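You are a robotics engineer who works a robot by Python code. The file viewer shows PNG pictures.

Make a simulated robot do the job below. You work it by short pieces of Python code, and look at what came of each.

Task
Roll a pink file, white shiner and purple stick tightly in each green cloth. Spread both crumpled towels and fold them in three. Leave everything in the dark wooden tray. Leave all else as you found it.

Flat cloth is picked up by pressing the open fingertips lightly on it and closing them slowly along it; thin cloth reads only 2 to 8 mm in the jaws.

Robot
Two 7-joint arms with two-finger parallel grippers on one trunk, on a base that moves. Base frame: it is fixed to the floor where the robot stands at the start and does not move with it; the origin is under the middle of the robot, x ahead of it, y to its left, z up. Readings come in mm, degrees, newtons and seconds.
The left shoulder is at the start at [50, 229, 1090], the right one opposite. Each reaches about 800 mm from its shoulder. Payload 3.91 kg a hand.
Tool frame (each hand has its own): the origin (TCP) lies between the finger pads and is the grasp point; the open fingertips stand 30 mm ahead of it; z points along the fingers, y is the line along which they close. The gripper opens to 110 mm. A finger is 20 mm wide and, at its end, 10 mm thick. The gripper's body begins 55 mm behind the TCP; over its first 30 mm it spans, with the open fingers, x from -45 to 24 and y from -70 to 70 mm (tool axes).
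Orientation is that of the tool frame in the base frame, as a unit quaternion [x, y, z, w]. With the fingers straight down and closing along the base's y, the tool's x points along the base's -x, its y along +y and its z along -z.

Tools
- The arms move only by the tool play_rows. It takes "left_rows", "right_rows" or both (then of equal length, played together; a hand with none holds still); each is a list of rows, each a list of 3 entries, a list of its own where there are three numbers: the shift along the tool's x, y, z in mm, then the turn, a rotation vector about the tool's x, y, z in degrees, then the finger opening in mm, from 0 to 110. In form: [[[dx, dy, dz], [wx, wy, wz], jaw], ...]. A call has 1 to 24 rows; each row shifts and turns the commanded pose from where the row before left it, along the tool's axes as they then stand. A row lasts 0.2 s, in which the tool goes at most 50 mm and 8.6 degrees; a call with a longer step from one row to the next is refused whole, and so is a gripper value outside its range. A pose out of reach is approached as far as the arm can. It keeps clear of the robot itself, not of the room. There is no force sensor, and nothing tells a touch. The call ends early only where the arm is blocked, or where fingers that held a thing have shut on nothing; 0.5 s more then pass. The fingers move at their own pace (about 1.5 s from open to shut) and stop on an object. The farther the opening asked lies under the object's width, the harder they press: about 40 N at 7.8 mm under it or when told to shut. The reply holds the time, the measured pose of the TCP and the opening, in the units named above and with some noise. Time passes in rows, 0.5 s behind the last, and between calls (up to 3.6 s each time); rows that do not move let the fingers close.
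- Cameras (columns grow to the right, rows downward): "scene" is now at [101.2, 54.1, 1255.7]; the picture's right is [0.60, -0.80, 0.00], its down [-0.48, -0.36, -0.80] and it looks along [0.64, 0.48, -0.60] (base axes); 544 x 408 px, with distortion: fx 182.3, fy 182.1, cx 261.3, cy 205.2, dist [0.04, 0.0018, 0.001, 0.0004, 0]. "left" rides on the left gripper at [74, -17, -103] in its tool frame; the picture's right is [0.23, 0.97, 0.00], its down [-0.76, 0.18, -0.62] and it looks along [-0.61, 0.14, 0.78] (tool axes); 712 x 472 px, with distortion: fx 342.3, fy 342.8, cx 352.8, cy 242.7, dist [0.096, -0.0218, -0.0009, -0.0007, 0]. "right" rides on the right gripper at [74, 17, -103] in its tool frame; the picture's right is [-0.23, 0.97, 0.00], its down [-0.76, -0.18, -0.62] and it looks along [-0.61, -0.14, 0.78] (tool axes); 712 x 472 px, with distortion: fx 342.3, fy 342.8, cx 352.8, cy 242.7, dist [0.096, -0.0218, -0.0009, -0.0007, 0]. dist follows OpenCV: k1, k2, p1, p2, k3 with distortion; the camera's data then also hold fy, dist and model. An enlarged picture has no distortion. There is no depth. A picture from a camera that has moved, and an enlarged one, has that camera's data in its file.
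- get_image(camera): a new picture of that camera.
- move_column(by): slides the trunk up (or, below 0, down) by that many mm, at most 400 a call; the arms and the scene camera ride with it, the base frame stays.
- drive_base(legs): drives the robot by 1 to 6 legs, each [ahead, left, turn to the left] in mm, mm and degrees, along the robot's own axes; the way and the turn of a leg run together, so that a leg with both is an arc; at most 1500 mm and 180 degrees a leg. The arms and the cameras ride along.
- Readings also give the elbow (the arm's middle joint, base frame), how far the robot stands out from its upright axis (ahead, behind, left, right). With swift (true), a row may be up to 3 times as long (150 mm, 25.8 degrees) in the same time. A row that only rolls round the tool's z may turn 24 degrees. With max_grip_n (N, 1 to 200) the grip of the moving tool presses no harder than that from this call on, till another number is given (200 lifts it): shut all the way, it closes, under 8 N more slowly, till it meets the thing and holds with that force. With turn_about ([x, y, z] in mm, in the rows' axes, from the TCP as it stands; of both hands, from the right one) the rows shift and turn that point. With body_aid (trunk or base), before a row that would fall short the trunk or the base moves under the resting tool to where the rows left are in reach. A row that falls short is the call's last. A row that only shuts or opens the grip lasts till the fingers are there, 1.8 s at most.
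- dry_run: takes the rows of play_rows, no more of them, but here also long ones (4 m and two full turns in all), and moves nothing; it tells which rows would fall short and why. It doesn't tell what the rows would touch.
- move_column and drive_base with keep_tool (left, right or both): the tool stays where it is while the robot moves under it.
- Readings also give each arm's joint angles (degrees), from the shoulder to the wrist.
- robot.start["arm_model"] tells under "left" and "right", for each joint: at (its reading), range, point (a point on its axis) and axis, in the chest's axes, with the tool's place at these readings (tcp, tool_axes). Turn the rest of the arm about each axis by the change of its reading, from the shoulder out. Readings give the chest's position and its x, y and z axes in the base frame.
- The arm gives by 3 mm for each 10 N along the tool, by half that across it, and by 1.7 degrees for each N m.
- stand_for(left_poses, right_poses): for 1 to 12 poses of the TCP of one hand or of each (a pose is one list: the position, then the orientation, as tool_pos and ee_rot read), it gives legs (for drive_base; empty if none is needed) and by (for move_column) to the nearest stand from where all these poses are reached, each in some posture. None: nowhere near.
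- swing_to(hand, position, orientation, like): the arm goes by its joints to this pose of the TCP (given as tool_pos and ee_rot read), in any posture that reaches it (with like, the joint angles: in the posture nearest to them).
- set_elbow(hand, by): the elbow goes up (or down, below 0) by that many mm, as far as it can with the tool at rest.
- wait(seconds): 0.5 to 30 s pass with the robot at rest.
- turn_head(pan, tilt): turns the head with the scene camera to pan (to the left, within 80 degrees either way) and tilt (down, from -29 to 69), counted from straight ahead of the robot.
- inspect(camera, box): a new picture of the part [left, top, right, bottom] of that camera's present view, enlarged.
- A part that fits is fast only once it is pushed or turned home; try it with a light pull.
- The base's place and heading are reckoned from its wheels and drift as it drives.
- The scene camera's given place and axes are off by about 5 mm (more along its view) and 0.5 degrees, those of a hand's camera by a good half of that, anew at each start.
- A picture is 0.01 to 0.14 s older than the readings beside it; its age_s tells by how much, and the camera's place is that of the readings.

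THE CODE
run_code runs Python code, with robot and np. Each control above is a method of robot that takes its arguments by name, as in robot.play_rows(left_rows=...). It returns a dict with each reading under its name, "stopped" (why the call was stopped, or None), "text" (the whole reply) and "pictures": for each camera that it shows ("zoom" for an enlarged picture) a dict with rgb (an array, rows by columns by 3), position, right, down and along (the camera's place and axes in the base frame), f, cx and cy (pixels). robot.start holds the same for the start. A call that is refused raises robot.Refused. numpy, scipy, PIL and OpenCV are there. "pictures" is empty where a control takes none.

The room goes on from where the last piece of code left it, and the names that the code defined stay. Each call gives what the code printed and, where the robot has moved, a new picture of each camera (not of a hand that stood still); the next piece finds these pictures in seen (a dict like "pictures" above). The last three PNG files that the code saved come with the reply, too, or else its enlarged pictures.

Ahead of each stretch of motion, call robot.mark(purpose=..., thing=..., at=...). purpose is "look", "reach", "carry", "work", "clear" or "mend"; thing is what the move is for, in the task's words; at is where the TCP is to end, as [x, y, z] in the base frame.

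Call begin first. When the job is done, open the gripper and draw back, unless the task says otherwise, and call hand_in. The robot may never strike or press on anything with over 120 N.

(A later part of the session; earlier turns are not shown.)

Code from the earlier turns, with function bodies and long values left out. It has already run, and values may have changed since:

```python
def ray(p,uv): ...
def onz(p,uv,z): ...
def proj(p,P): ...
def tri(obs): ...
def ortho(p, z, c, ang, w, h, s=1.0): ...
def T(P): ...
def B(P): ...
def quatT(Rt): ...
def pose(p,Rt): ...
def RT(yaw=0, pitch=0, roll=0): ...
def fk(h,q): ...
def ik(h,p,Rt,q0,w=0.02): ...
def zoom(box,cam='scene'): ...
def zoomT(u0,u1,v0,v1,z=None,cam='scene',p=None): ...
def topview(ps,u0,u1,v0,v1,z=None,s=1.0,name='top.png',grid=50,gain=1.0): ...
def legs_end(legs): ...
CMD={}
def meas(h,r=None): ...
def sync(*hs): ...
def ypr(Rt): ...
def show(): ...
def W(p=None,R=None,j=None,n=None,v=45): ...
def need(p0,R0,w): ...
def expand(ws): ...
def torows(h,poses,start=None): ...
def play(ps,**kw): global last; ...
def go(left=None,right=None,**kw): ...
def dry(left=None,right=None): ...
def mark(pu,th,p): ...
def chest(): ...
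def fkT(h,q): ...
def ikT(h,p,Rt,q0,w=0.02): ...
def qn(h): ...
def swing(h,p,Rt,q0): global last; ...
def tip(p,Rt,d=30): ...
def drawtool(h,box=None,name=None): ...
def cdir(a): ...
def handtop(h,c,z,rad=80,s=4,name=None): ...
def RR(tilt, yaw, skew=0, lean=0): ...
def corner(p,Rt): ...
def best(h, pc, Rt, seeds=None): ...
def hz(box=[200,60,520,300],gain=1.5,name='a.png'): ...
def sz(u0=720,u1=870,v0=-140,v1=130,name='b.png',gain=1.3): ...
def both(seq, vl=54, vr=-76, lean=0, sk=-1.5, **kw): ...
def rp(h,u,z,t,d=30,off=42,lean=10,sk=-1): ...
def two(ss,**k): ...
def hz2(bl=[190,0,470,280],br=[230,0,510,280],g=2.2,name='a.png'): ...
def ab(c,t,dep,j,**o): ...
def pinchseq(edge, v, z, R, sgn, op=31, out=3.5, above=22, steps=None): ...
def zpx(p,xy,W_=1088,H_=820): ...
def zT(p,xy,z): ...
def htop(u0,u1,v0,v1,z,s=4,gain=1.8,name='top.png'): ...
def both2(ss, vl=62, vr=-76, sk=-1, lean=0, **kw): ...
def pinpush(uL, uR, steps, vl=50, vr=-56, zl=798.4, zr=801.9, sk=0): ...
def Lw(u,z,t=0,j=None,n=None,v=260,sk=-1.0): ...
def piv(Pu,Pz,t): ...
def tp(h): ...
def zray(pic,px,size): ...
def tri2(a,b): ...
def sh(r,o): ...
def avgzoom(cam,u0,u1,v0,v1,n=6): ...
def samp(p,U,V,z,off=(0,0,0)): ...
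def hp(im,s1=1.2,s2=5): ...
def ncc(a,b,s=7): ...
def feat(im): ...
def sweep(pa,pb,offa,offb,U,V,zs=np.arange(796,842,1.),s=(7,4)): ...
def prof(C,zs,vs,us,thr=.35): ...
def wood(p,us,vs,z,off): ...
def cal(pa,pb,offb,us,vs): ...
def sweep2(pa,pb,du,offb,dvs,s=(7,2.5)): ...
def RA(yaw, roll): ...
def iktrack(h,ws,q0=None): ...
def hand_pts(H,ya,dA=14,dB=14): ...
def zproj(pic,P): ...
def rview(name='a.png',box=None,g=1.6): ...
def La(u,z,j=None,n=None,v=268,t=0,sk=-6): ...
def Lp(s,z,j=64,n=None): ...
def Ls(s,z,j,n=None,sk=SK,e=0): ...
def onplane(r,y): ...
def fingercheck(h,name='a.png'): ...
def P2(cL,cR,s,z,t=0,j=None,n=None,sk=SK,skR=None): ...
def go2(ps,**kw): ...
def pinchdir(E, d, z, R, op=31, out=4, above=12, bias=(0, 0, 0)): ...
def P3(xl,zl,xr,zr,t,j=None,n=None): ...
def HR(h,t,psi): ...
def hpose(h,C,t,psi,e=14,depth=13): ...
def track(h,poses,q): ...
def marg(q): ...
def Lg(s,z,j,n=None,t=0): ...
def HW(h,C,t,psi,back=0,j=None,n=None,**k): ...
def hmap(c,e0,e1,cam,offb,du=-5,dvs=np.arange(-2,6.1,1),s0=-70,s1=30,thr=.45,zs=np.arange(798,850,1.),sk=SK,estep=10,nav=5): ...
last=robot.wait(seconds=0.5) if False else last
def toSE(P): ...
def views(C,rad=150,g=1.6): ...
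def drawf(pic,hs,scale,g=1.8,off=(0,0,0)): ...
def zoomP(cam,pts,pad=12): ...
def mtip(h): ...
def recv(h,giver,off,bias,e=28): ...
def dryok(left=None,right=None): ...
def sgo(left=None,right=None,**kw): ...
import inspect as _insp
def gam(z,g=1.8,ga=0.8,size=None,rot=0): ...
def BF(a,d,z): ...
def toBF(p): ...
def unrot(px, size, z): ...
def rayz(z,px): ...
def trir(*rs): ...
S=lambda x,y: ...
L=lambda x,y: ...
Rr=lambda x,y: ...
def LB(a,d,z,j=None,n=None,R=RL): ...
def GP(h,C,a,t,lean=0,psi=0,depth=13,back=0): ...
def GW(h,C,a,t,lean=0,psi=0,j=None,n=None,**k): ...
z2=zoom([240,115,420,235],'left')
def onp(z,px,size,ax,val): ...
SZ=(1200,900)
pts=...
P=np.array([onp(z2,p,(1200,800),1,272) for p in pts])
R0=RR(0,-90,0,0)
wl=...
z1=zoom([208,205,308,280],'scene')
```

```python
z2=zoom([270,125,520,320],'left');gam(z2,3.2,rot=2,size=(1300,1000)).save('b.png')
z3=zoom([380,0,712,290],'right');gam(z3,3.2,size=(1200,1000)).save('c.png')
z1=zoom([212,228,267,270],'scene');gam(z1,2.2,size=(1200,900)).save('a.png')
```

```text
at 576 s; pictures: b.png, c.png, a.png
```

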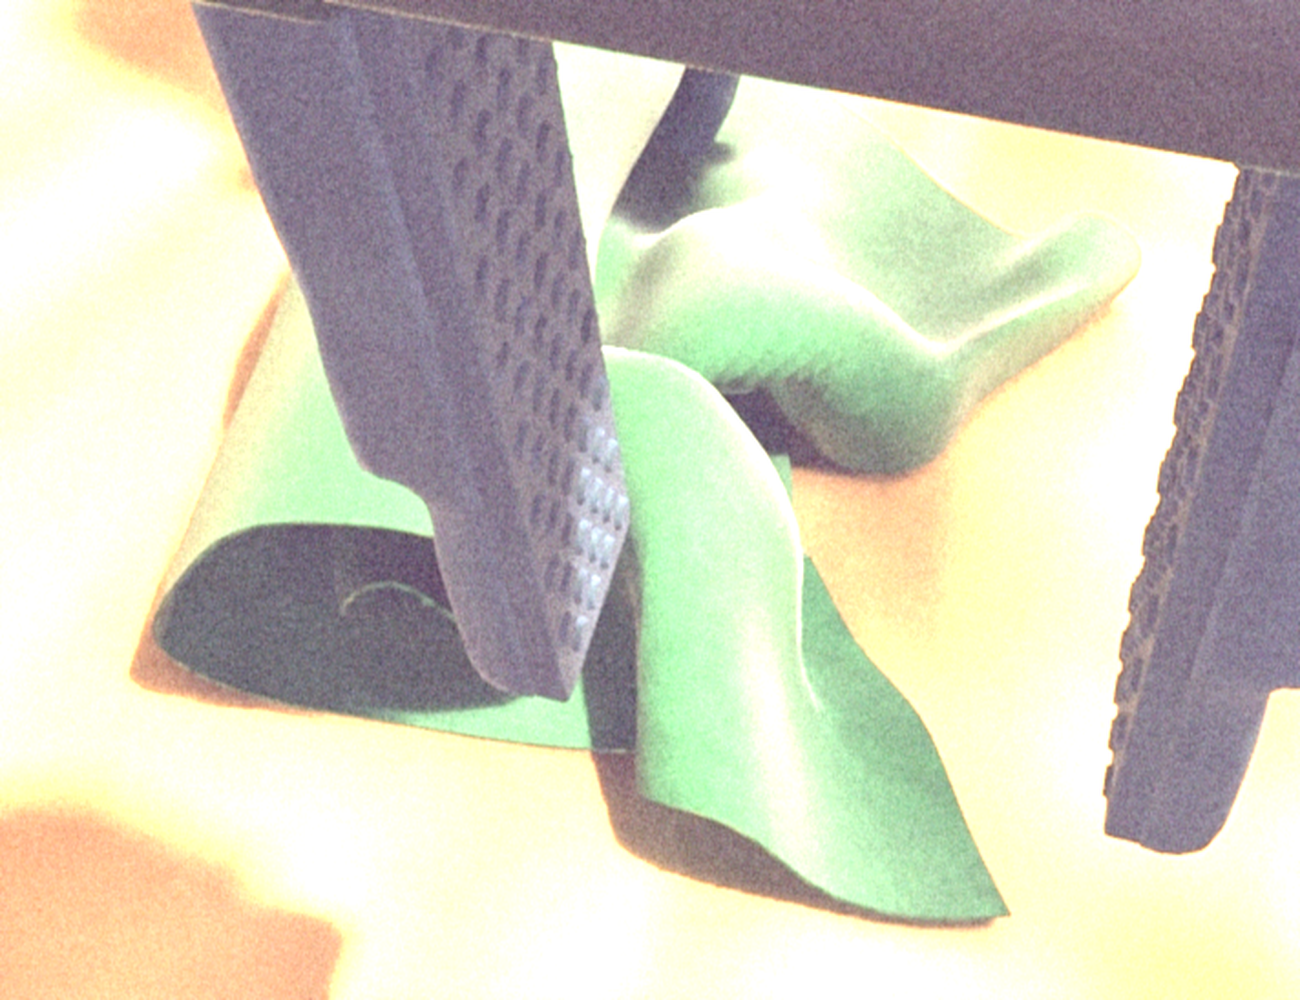

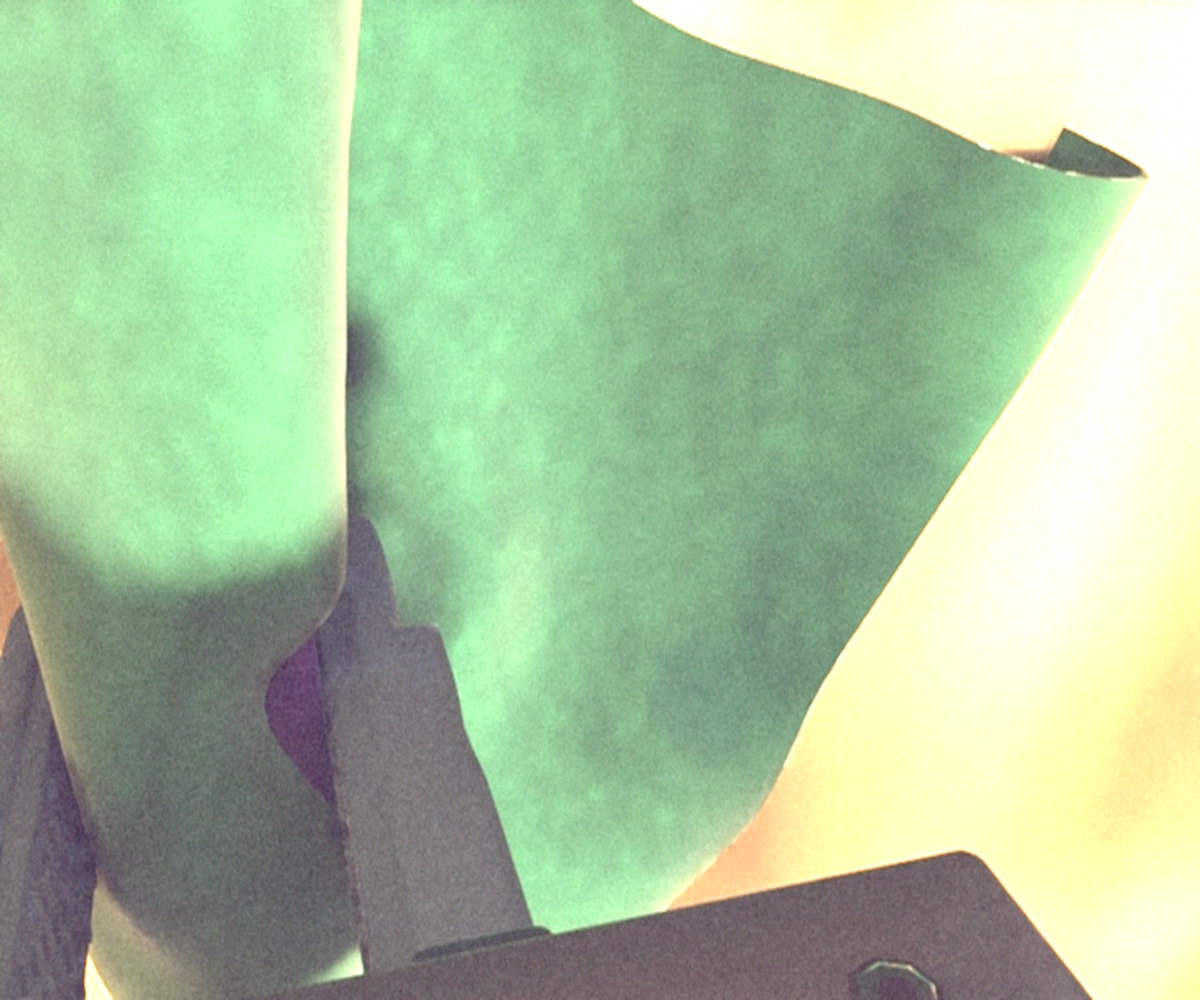

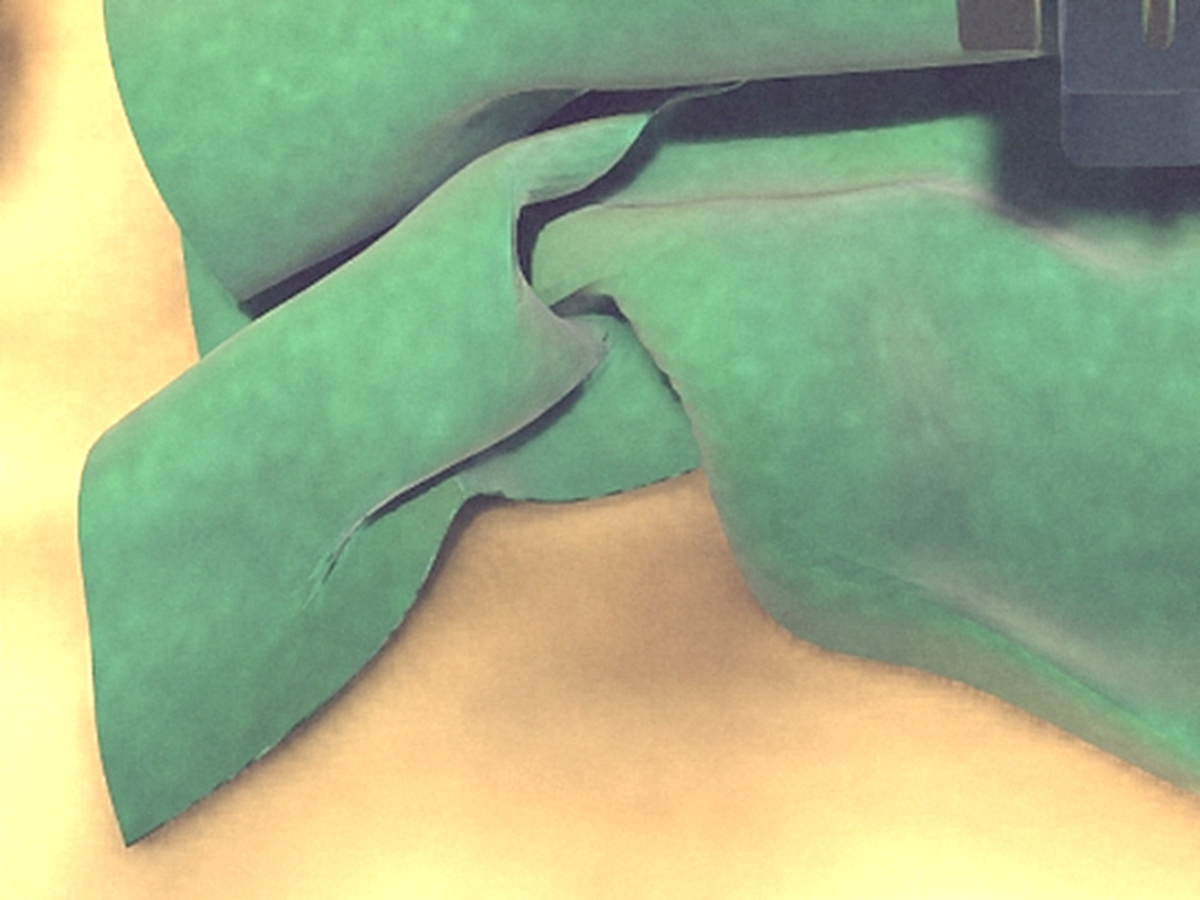

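```python
S2=(1300,1000)
for nm,px,zz in(('corner',(1010,912),800),('ledge',(880,915),801),('nedge',(930,740),801),('nedge2',(810,558),803),('mid',(790,460),800),('ledge2',(600,750),800),('far',(160,640),808)):
    print(nm,onp(z2,(S2[0]-px[0],S2[1]-px[1]),S2,2,zz).round(1))
print(trir(zray(z1,(127,845),(1200,900)),zray(z2,(1300-1010,1000-912),S2)))
```

```text
corner [627. 262. 800.]
ledge [645.3 270.6 801. ]
nedge [643.5 240.3 801. ]
nedge2 [669.6 216.9 803. ]
mid [678.4 194.  800. ]
ledge2 [690.3 261.9 800. ]
far [750.1 277.3 808. ]
(array([625.1, 263.4, 799.8]), [2.3, 2.3])
at 576 s; pictures: none, as the robot has not moved
```

```python
Rp=RR(1.5,-90,-14,0);d=np.array([-0.97,0.24])
ws=pinchdir([629,262],d,797.8,Rp,op=35,above=24)
mark('reach','green cloth',ws[2]['p'])
sgo(left=[W(tip([645,265,845],Rp),Rp,35)]+ws,max_grip_n=15);print(last['left_finger_gap'],tp('left'))
if last['left_finger_gap']>1:
    ws=[W(tip([650,264,820],Rp),Rp,0,n=2),W(tip([636,288,830],Rp),Rp,0,n=3),W(tip([635,310,828],Rp),Rp,0,n=2)]
    mark('work','green cloth',ws[-1]['p']);sgo(left=ws)
show()
z1=zoom([190,200,308,285],'scene');gam(z1,1.9,size=(1200,900)).save('a.png')
```

```text
1.8 [656.3 255.3 797.8]
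STOPPED stopped in row 7 (right hand): the held thing left the tool; the commanded pose is now the measured one
left [633.7 310.3 857.9] ypr [-104.    -0.1    1.4] gap 1.8 err [0. 0. 0.] q [ 66.  50. -83. 130.  69. -90. -25.] elb [ 552.  601. 1052.]
right [732.6 134.9 851.3] ypr [90.2  0.1 -5.5] gap 23.4 err [-1.   0.9  0.4] q [ 79.  17. -94.  97.  73. -83.  -9.] elb [ 645. -156. 1077.]
t 582.4 stopped stopped in row 7 (right hand): the held thing left the tool; the commanded pose is now the measured one chest [ 302.1  148.7 1136.9]
at 582 s; pictures: scene, right, left, a.png
```

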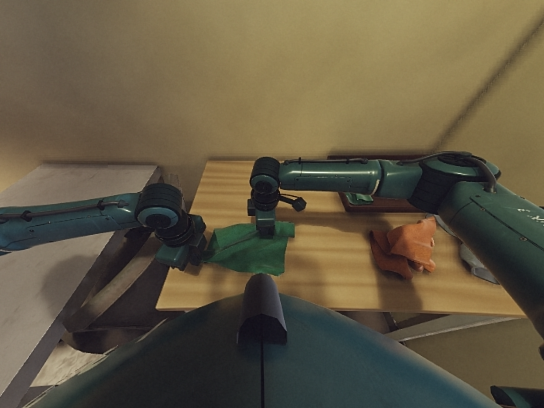

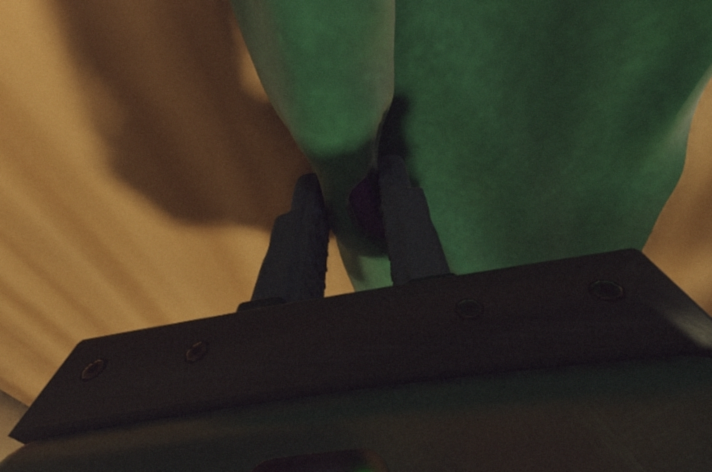

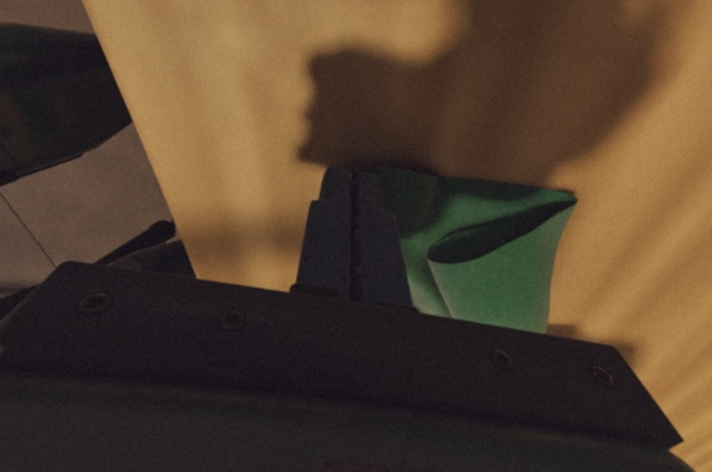

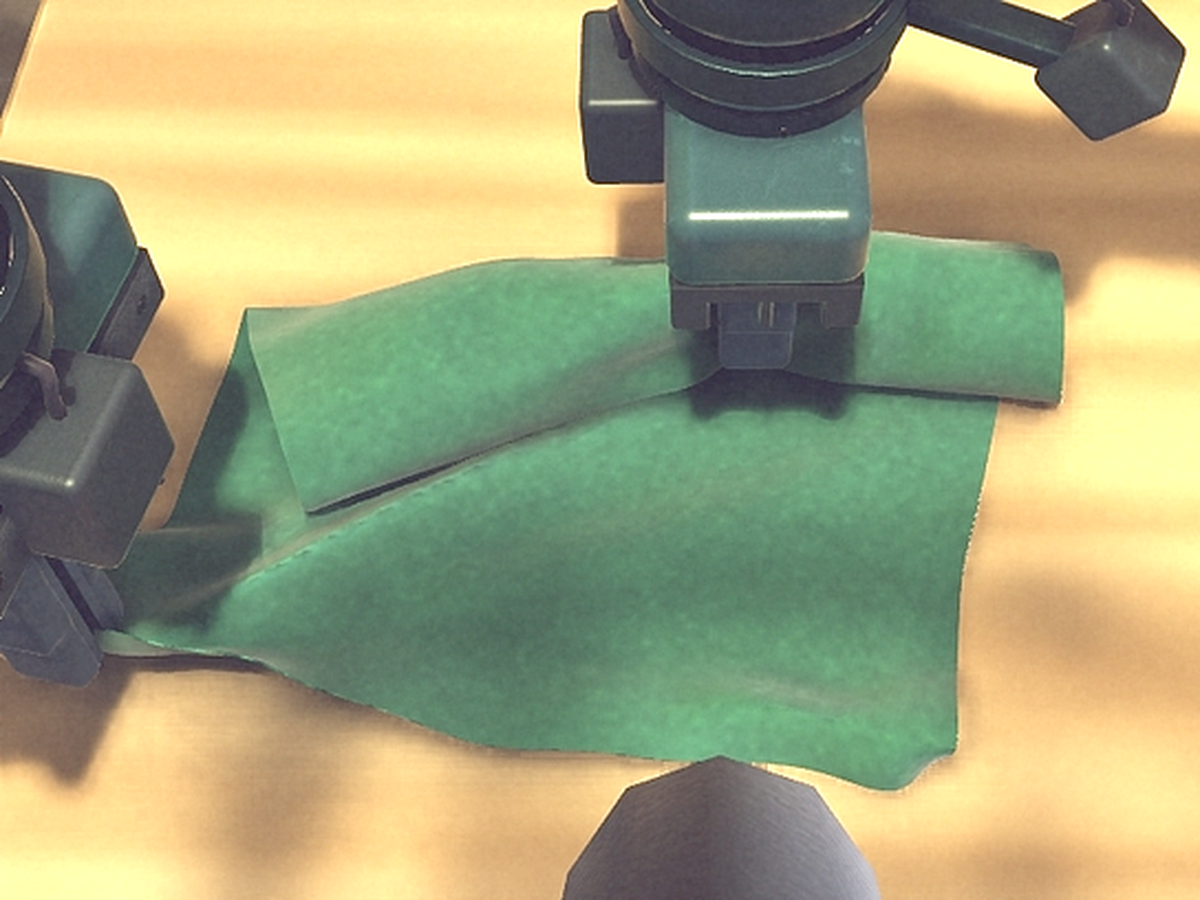

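```python
z2=zoom([360,150,600,345],'left');gam(z2,3.5,rot=2,size=(1200,950)).save('b.png')
z3=zoom([220,0,480,300],'right');gam(z3,5,size=(1000,1100)).save('c.png')
z1=zoom([225,208,300,262],'scene');gam(z1,2.2,size=(1200,900)).save('a.png')
```

```text
at 583 s; pictures: b.png, c.png, a.png
```

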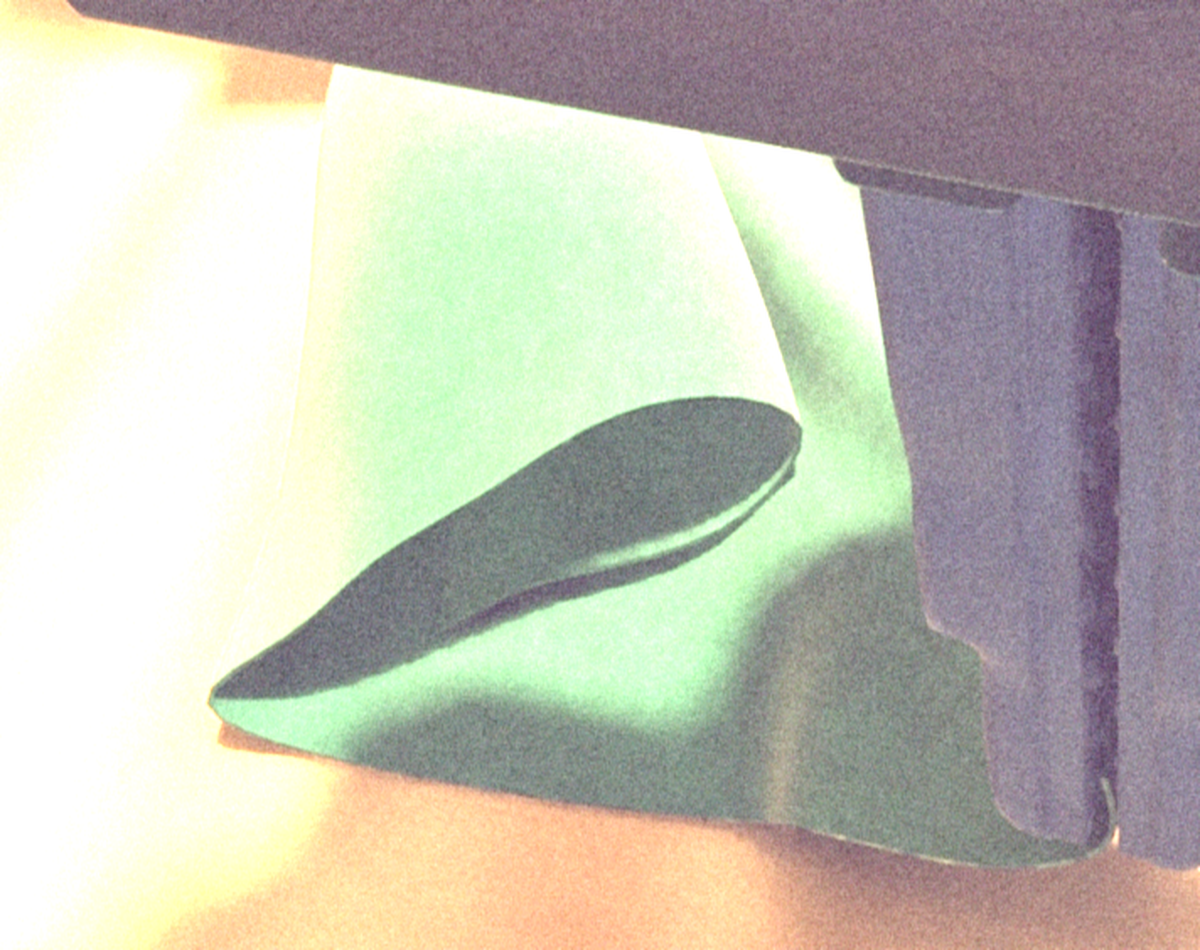

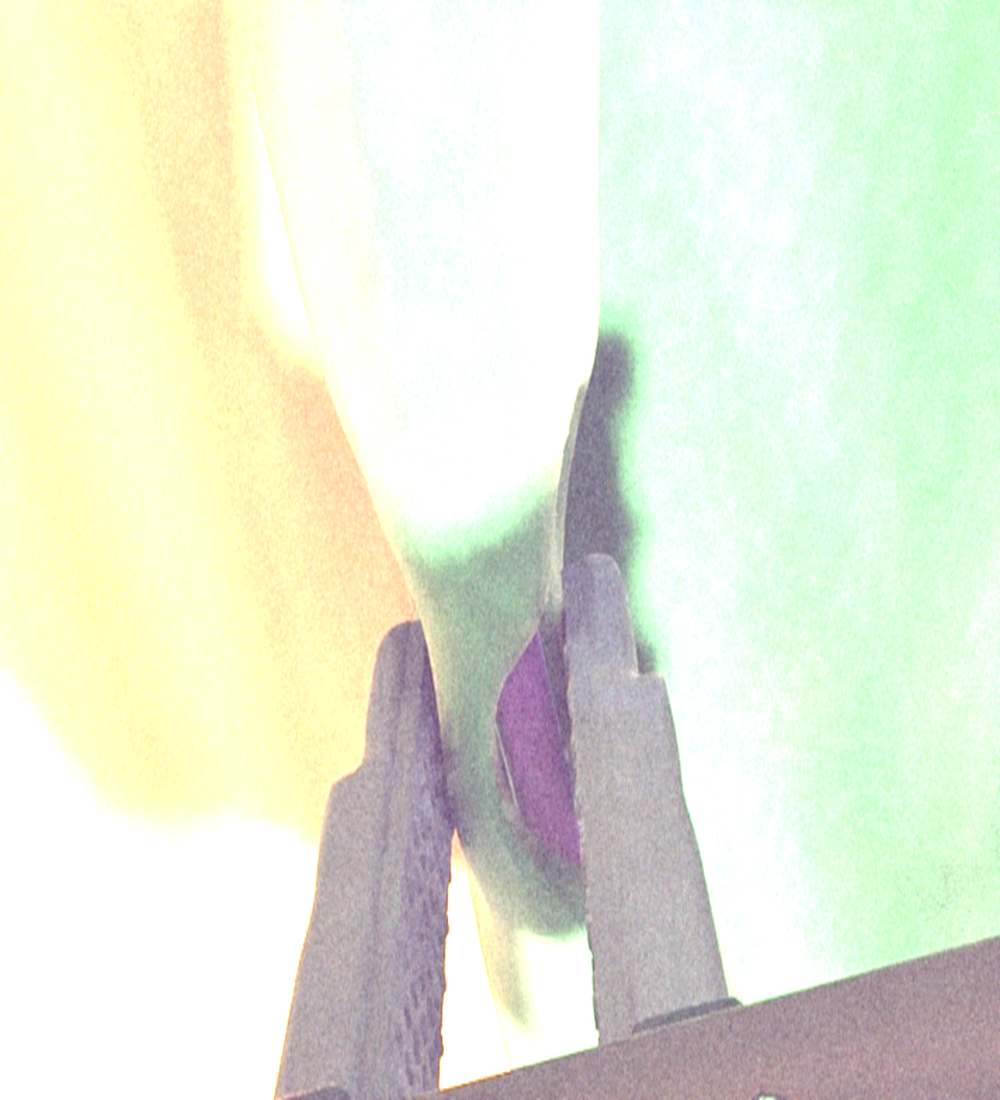

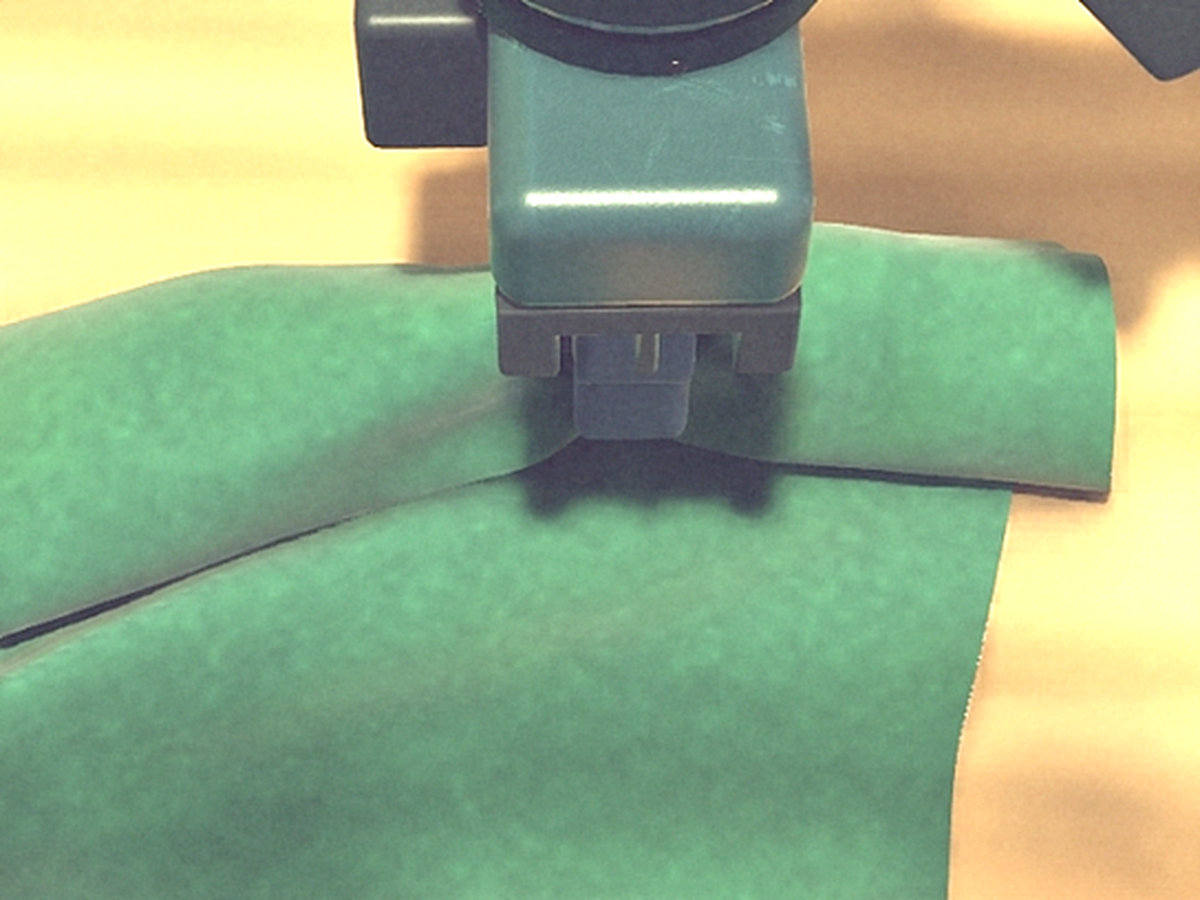

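```python
sync('right');Rr_=CMD['right'][1];pr=CMD['right'][0]
RLr=RR(0,-90,0,22)
wl=[W(tip([628,300,812],Rp),Rp,0,n=2),W(tip([622,292,802],Rp),Rp,0,n=2),W(j=30,n=1),W(tip([612,294,806],Rp),Rp,34,n=2),W(tip([615,296,835],Rp),Rp,40,n=1),W(tip([700,290,880],RLr),RLr,55)]
wr=[W(),W(),W(),W(j=52),W(j=55),W(pr+[0,-25,35],Rr_,55)]
mark('clear','green cloth',wl[-1]['p'])
sgo(left=wl,right=wr);show()
z1=zoom([200,200,305,282],'scene');gam(z1,1.9,size=(1200,900)).save('a.png')
```

```text
left [700.  301.9 908. ] ypr [-90.1  21.9  -0. ] gap 54.9 err [0.  0.6 0.2] q [ 64.  56. -69. 118.  88. -77. -31.] elb [ 532.  620. 1060.]
right [732.3 110.3 886.5] ypr [90.2  0.1 -5.5] gap 55.1 err [-0.3  0.4  0.2] q [ 82.  22. -92. 102.  76. -86. -10.] elb [ 641. -181. 1094.]
t 585.9 stopped None chest [ 302.1  148.8 1136.9]
at 586 s; pictures: scene, right, left, a.png
```

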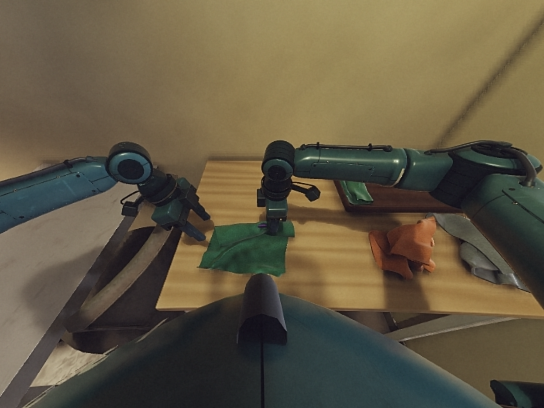

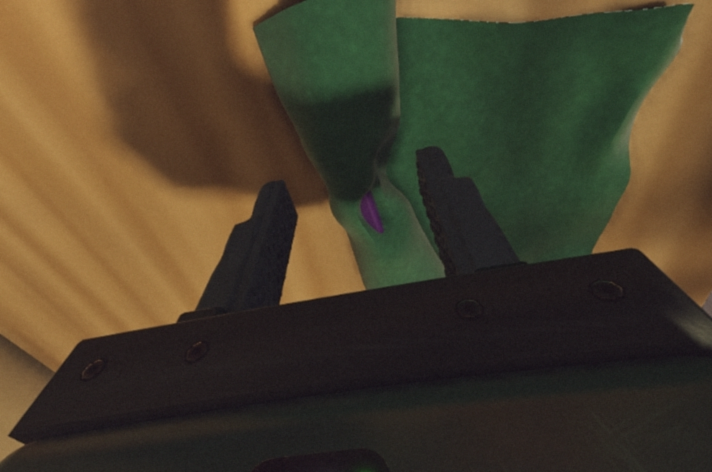

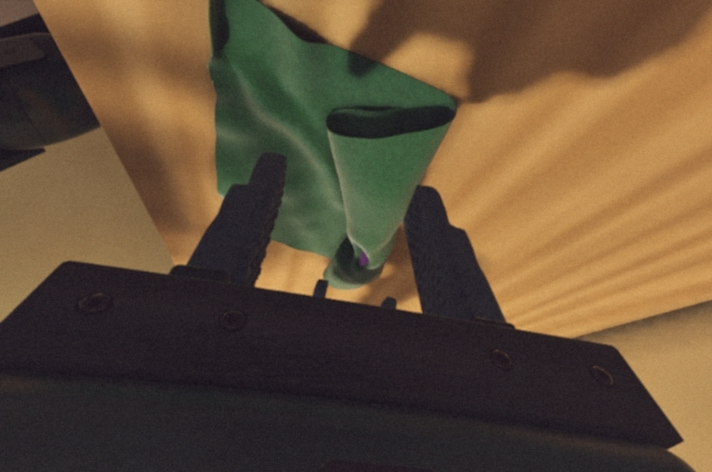

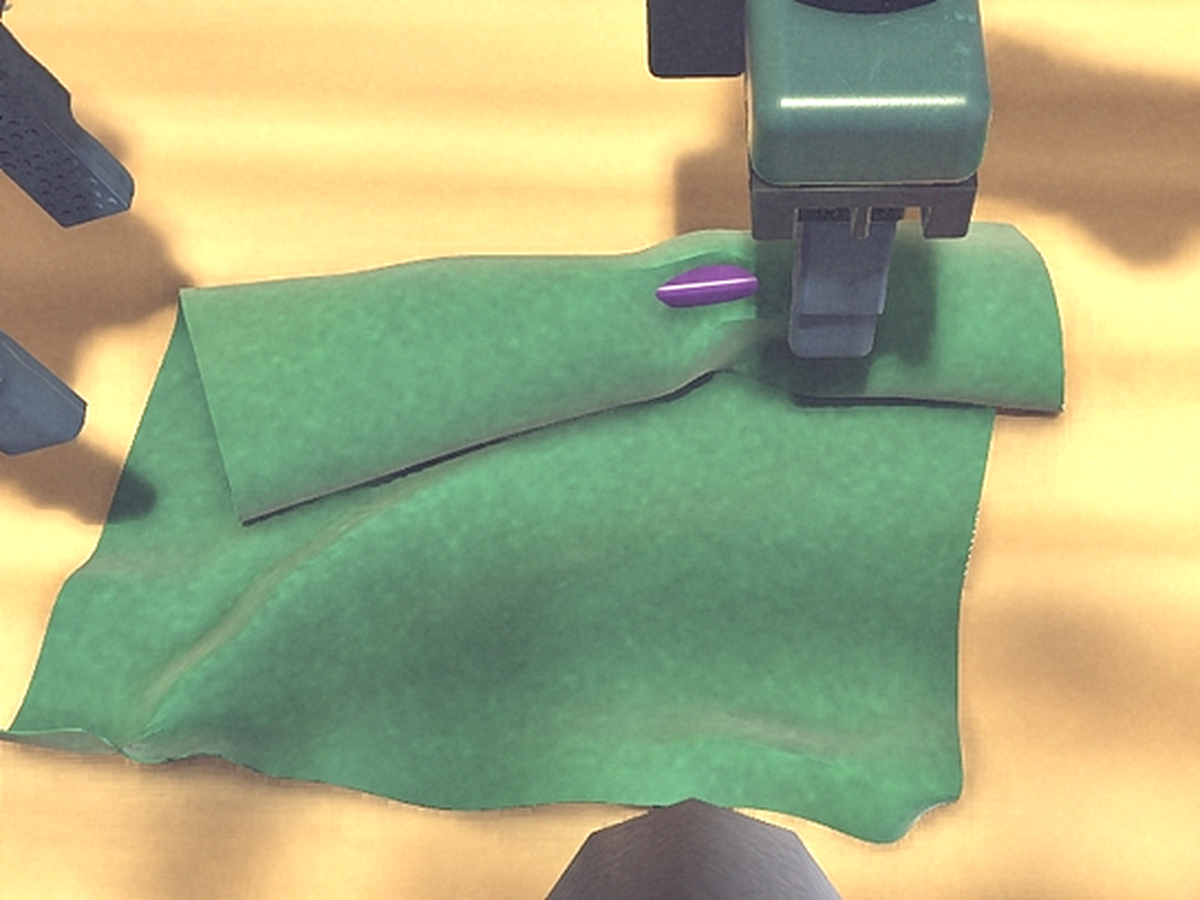

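```python
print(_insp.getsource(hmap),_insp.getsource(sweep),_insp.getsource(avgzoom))
SZ=(1200,900)
for nm,px,zz in(('Lfar',(180,292),808),('Lnear',(245,522),808),('far1',(440,258),820),('near1',(440,460),806),('far2',(620,255),822),('near2',(620,405),808),('near3',(720,372),812),('near4',(800,398),806),('Rnear',(1062,410),805),('Rfar',(1015,225),820),('stick',(708,287),828),('Redge',(995,410),801),('Rcorner',(955,800),803),('edgeM',(600,803),801),('edgeL',(200,760),803),('Ledge',(10,735),801)):
    print(nm,onp(z1,px,SZ,2,zz).round())
z2=zoom([290,70,480,300],'left');gam(z2,2.5,rot=2,size=(1200,1200)).save('b.png')
z3=zoom([240,0,470,300],'right');gam(z3,3,size=(1000,1100)).save('c.png')
print(z2['rgb'].shape,z3['rgb'].shape)
```

```text
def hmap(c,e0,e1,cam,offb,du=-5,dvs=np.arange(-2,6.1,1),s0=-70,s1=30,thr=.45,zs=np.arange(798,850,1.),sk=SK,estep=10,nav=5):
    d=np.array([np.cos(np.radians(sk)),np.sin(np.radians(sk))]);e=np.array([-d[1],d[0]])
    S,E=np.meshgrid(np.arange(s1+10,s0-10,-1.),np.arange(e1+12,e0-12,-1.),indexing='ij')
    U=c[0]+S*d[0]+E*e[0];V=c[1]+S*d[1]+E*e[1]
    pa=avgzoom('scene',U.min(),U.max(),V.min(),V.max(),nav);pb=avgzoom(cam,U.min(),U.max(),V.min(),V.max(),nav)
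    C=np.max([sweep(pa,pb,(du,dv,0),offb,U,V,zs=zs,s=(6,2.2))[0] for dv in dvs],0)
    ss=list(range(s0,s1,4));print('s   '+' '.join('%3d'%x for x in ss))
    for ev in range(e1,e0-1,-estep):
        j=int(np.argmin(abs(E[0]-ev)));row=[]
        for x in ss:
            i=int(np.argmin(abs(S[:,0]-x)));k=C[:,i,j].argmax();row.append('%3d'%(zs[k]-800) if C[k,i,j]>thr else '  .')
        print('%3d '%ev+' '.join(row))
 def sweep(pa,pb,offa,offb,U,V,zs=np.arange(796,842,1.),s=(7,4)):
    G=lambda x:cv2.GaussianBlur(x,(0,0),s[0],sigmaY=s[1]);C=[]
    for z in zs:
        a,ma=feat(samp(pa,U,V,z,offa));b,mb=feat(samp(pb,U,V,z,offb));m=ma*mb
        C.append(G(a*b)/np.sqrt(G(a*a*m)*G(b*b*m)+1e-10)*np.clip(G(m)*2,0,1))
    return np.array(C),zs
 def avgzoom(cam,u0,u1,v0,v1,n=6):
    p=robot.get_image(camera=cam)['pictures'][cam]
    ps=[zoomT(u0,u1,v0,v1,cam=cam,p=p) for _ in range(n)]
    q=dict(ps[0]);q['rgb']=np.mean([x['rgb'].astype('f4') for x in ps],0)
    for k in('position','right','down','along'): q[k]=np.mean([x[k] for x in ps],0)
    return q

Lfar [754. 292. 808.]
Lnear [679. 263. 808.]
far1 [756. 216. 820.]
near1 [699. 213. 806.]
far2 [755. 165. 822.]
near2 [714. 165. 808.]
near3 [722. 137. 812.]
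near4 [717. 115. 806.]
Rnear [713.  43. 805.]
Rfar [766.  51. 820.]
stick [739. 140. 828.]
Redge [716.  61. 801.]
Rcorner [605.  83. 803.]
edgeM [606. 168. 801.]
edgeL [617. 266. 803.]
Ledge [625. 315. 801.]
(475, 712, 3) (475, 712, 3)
at 586 s; pictures: b.png, c.png
```

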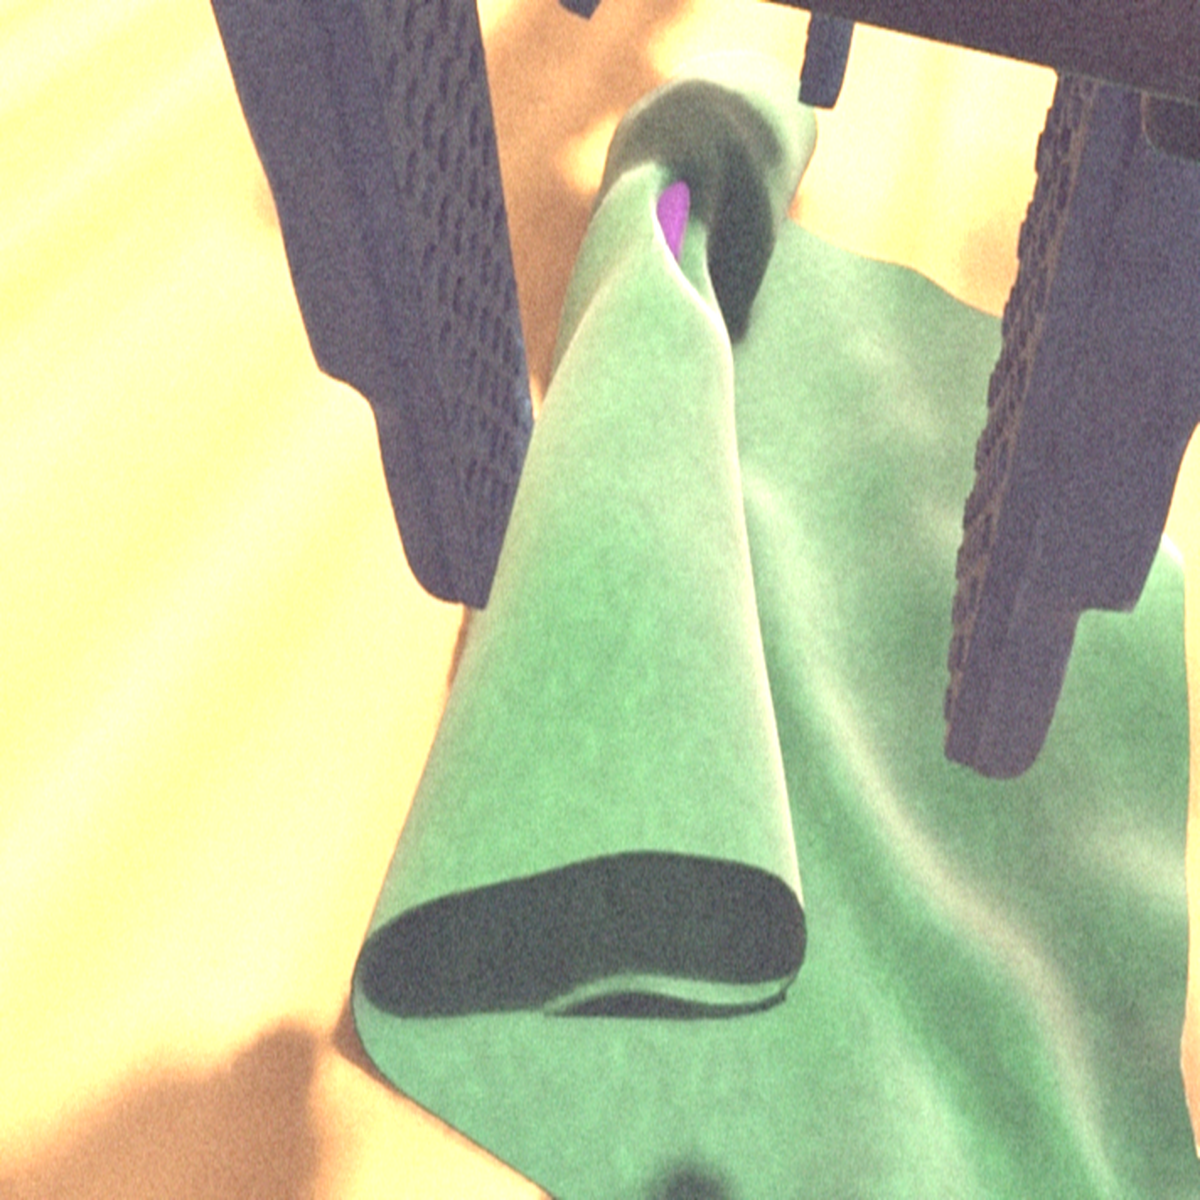

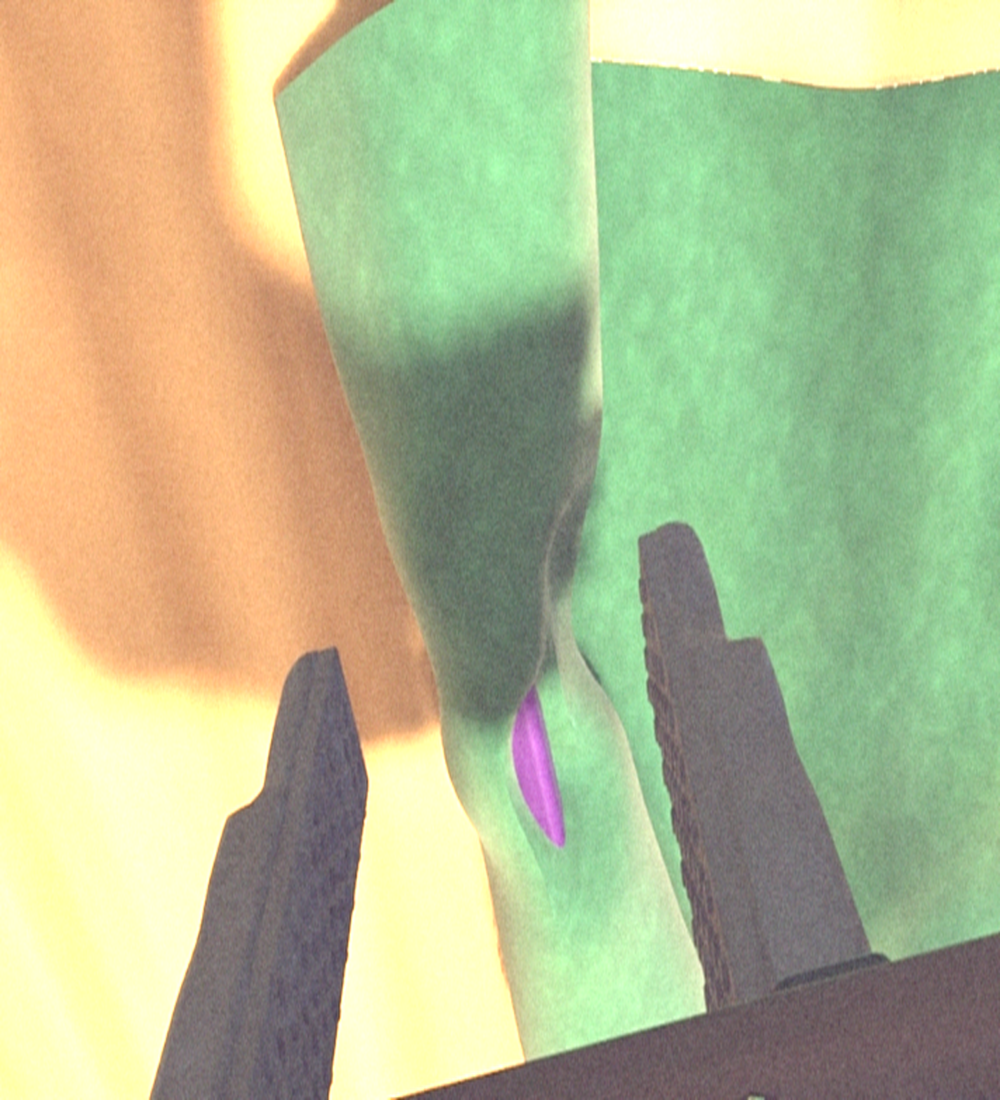

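```python
hmap((735,160),-20,120,'left',(-2,0,0),du=-5,s0=-64,s1=44,sk=0,nav=4)
print()
hmap((731,160),-110,10,'right',(0,0,3.3),du=0,s0=-40,s1=44,sk=0,nav=4)
```

```text
s   -64 -60 -56 -52 -48 -44 -40 -36 -32 -28 -24 -20 -16 -12  -8  -4   0   4   8  12  16  20  24  28  32  36  40
120   2  21   1  -2  -2  -2  -2  -2  -2  -2  -2  -2  -2  -2  -2  -2  27  25  23   .   .   .   .   .   .   .   .
110   2   1   0  -1  -2  -2  -2  -2  35  29  28  28  29  29  29  29  19  29  13  14  14   .   .   .   .   .   .
100   1   1   1   .   .   .   .  24  26  27  28  28  30  30  29  20  18  11  29   .  13   .   .   .   .   .   .
 90   1  47  47   .   .   .   .  13  26  27  28  31  32  34  33  35  35  37   .  14  13   .   .   .   .   .   .
 80   .  45  46   .   .   .   .   .  15  15  27  32  33  34  35  36  35   .   .  11   .   .   .   .   .   .   .
 70  33  20   .   .   .   .   .   .   .   0   .   .  31  35  36  36  37  36  22   2   1   .   .   .   .   .   .
 60  23   .  18  20   .   .   .   .   .   .   .   .   .   .  46  36  37  19   .  -2   .   .   .   .   .   .   .
 50  22  22   5  17   .   .   .   .   .   .   .   .   .   .  14  36  36  26  -2  -2   .   2   .   .   .   .   .
 40  -2  -1  -2  10  21   .   .   .   .   .   .   .   .   .   .   .  15  26   .   .   .   .   .   .   .   .   .
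 30  -2  -1  -2   0   .   .  17   .   .   .   .   .   .   .   3  41   6  20  11  10   .   .   .   .   .   .   .
 20  -2   1  13   0   0   5  16   .   .   .   .   .   .   .   .  36  38  19  18   .   .   .   .   .   .   .   .
 10   .   .   1   0  -1  -1   3   .   .   .   .   .   .   .   .   .  32  32  13  10   .   .   .   .   .   .   .
  0   .   .   1   1   0  -1  -1   3   .   .   .   .   .   .   .   .   .   .  28   .   .   .   .   .   .   .   .
-10   .   .   .   1   .   .   .   .   .   .   .   .   .   .   .   .   .   9  -1   .   .   .   .   .   .   .   .
-20   .   .   .   .   .   .   .   4   .   .   .   .   .   .   .   .   .  12   6   .   .   .   .   .   .   .   .

s   -40 -36 -32 -28 -24 -20 -16 -12  -8  -4   0   4   8  12  16  20  24  28  32  36  40
 10   .   .   .   .   .  36  36   .  40  37   .   .  18   .   .   .   .   .   .   .   .
  0   .   .   .   .   .   .  33   .  49  49  34   .   .   .   .   .   .   .   .   .   .
-10   .   .   .   .   .   .  40  16   .  14   .   .   .   .   .   .   .   .   .   .   .
-20   .   .   .   .   .   3   4  28  29   .   .   .   .   .   .   .   .   .   .   .   .
-30   .   .   .   .   .   3   4   4   .   .   .   .   .   .   .   .   .   .   .   .   .
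-40   4   3   4   4   3   4   4   .   .   .   .   .   .   .   .   .   .   .   .   .   .
-50   4   4   4   4   4   4   .   .   .   .   .   .   .   .   .   .   .   .   .   .   .
-60   4   4   5   5   4   4   .   .   .   .   .   .   .   .   .   .   .   .   .   .   .
-70   4   4   4   4   4   4   .   .   .   .   .   .   .   .   .   .   .   .   .   .   .
-80   4   4   5   5   5   .   .   .   .   .   .   .   .   .   .   .   .   .   .   .   .
-90   3   4   5   5   5   .  32  31  37  38  39  41  39   .   .   .   8   .   .   .   .
-100   .   .   .  49   .   .  30  35  37  38  38  40  39   3  -1  -2   6   6   .   .   .
-110   .   .   .   .   .   .   .   .  37  37  37  37  37  17   .   9   7   .   .   .   .
at 586 s; pictures: 1270_zoom.png, 1271_zoom.png, 1272_zoom.png
```

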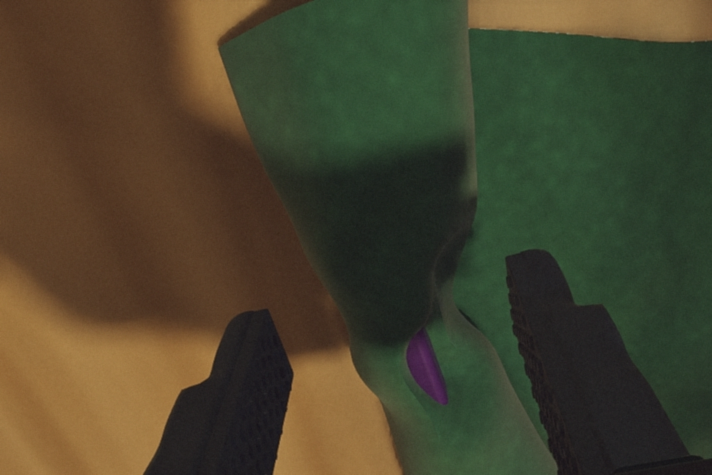

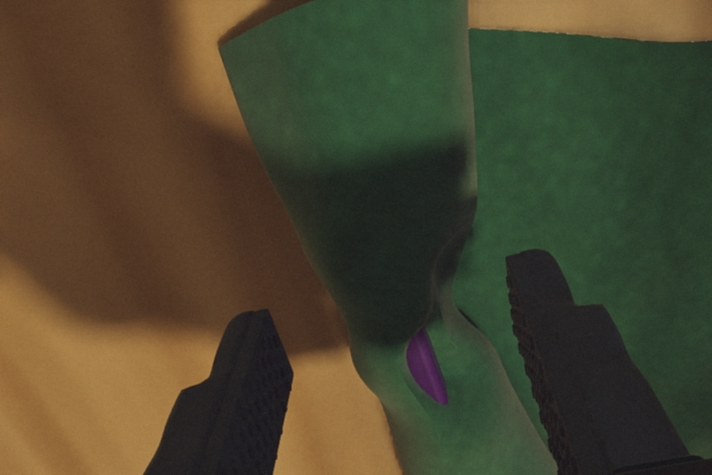

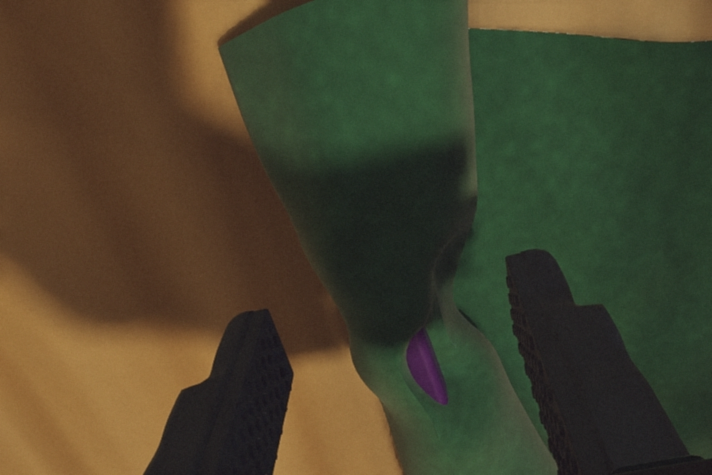

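```python
S3=(1000,1100)
for nm,pxs,zz in(('far',[(300,220),(340,370),(385,510),(420,600),(440,700),(465,810),(495,900),(520,1030)],812),('near',[(592,100),(598,300),(600,440),(575,570),(600,690),(640,780),(665,880),(705,1000)],810),('stick',[(532,690),(562,845)],838)):
    print(nm,[tuple(onp(z3,p,S3,2,zz).round()[:2]) for p in pxs])
S2=(1200,1200)
for nm,pxs,zz in(('far',[(357,980),(420,800),(490,590),(535,420),(560,330),(600,200)],808),('near',[(805,920),(775,720),(745,520),(733,370)],815)):
    print(nm,[tuple(onp(z2,(1200-p[0],1200-p[1]),S2,2,zz).round()[:2]) for p in pxs])
```

```text
far [(np.float64(770.0), np.float64(64.0)), (np.float64(769.0), np.float64(83.0)), (np.float64(765.0), np.float64(104.0)), (np.float64(761.0), np.float64(119.0)), (np.float64(760.0), np.float64(137.0)), (np.float64(759.0), np.float64(159.0)), (np.float64(755.0), np.float64(180.0)), (np.float64(755.0), np.float64(213.0))]
near [(np.float64(710.0), np.float64(64.0)), (np.float64(712.0), np.float64(86.0)), (np.float64(714.0), np.float64(104.0)), (np.float64(722.0), np.float64(122.0)), (np.float64(719.0), np.float64(143.0)), (np.float64(711.0), np.float64(162.0)), (np.float64(707.0), np.float64(184.0)), (np.float64(697.0), np.float64(215.0))]
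stick [(np.float64(732.0), np.float64(124.0)), (np.float64(730.0), np.float64(151.0))]
far [(np.float64(754.0), np.float64(287.0)), (np.float64(756.0), np.float64(260.0)), (np.float64(758.0), np.float64(219.0)), (np.float64(763.0), np.float64(176.0)), (np.float64(766.0), np.float64(148.0)), (np.float64(771.0), np.float64(96.0))]
near [(np.float64(685.0), np.float64(265.0)), (np.float64(695.0), np.float64(235.0)), (np.float64(708.0), np.float64(195.0)), (np.float64(719.0), np.float64(156.0))]
at 586 s; pictures: none, as the robot has not moved
```

```python
RLp=RR(0,-90,0,7);RRg=RR(0,90,0,12)
def RG(near,j,z=808.3,v=143,n=None,jj=None): return W(tip([near+j/2,v,z],RRg),RRg,j if jj is None else jj,n=n)
wl=[W(tip([650,205,850],RLp),RLp,0,n=4),W(tip([642,178,815],RLp),RLp,0,n=3),W(tip([642,178,800.4],RLp),RLp,0,n=2)]
wr=[RG(705,66,858,135,n=4),RG(706,66,825,n=3),RG(706,66,n=2)]
mark('reach','green cloth',wr[-1]['p'])
sgo(left=wl,right=wr);print(last['left_finger_gap'],last['right_finger_gap'])
wr=[RG(714,62,n=2),RG(724,56,n=2),RG(735,48,n=3)]
mark('work','green cloth',wr[-1]['p'])
sgo(right=wr,max_grip_n=6);show()
z3=zoom([200,0,520,300],'right');gam(z3,3,size=(1100,1000)).save('c.png')
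z1=zoom([200,200,305,282],'scene');gam(z1,1.9,size=(1200,900)).save('a.png')
```

```text
21.8 66.3
left [641.7 181.8 830.5] ypr [-90.1   6.9   0.1] gap 0.0 err [-0.3  0.1  0.3] q [ 64.  28. -86. 117.  66. -86.  -2.] elb [ 610.  503. 1012.]
right [759.2 136.4 837.3] ypr [90.  12.   0.1] gap 47.3 err [ 0.2 -0.4 -0.3] q [ 74.  21. -89.  90.  80. -74. -22.] elb [ 635. -174. 1054.]
t 590.0 stopped None chest [ 302.5  148.8 1136. ]
at 590 s; pictures: scene, right, left, c.png, a.png
```

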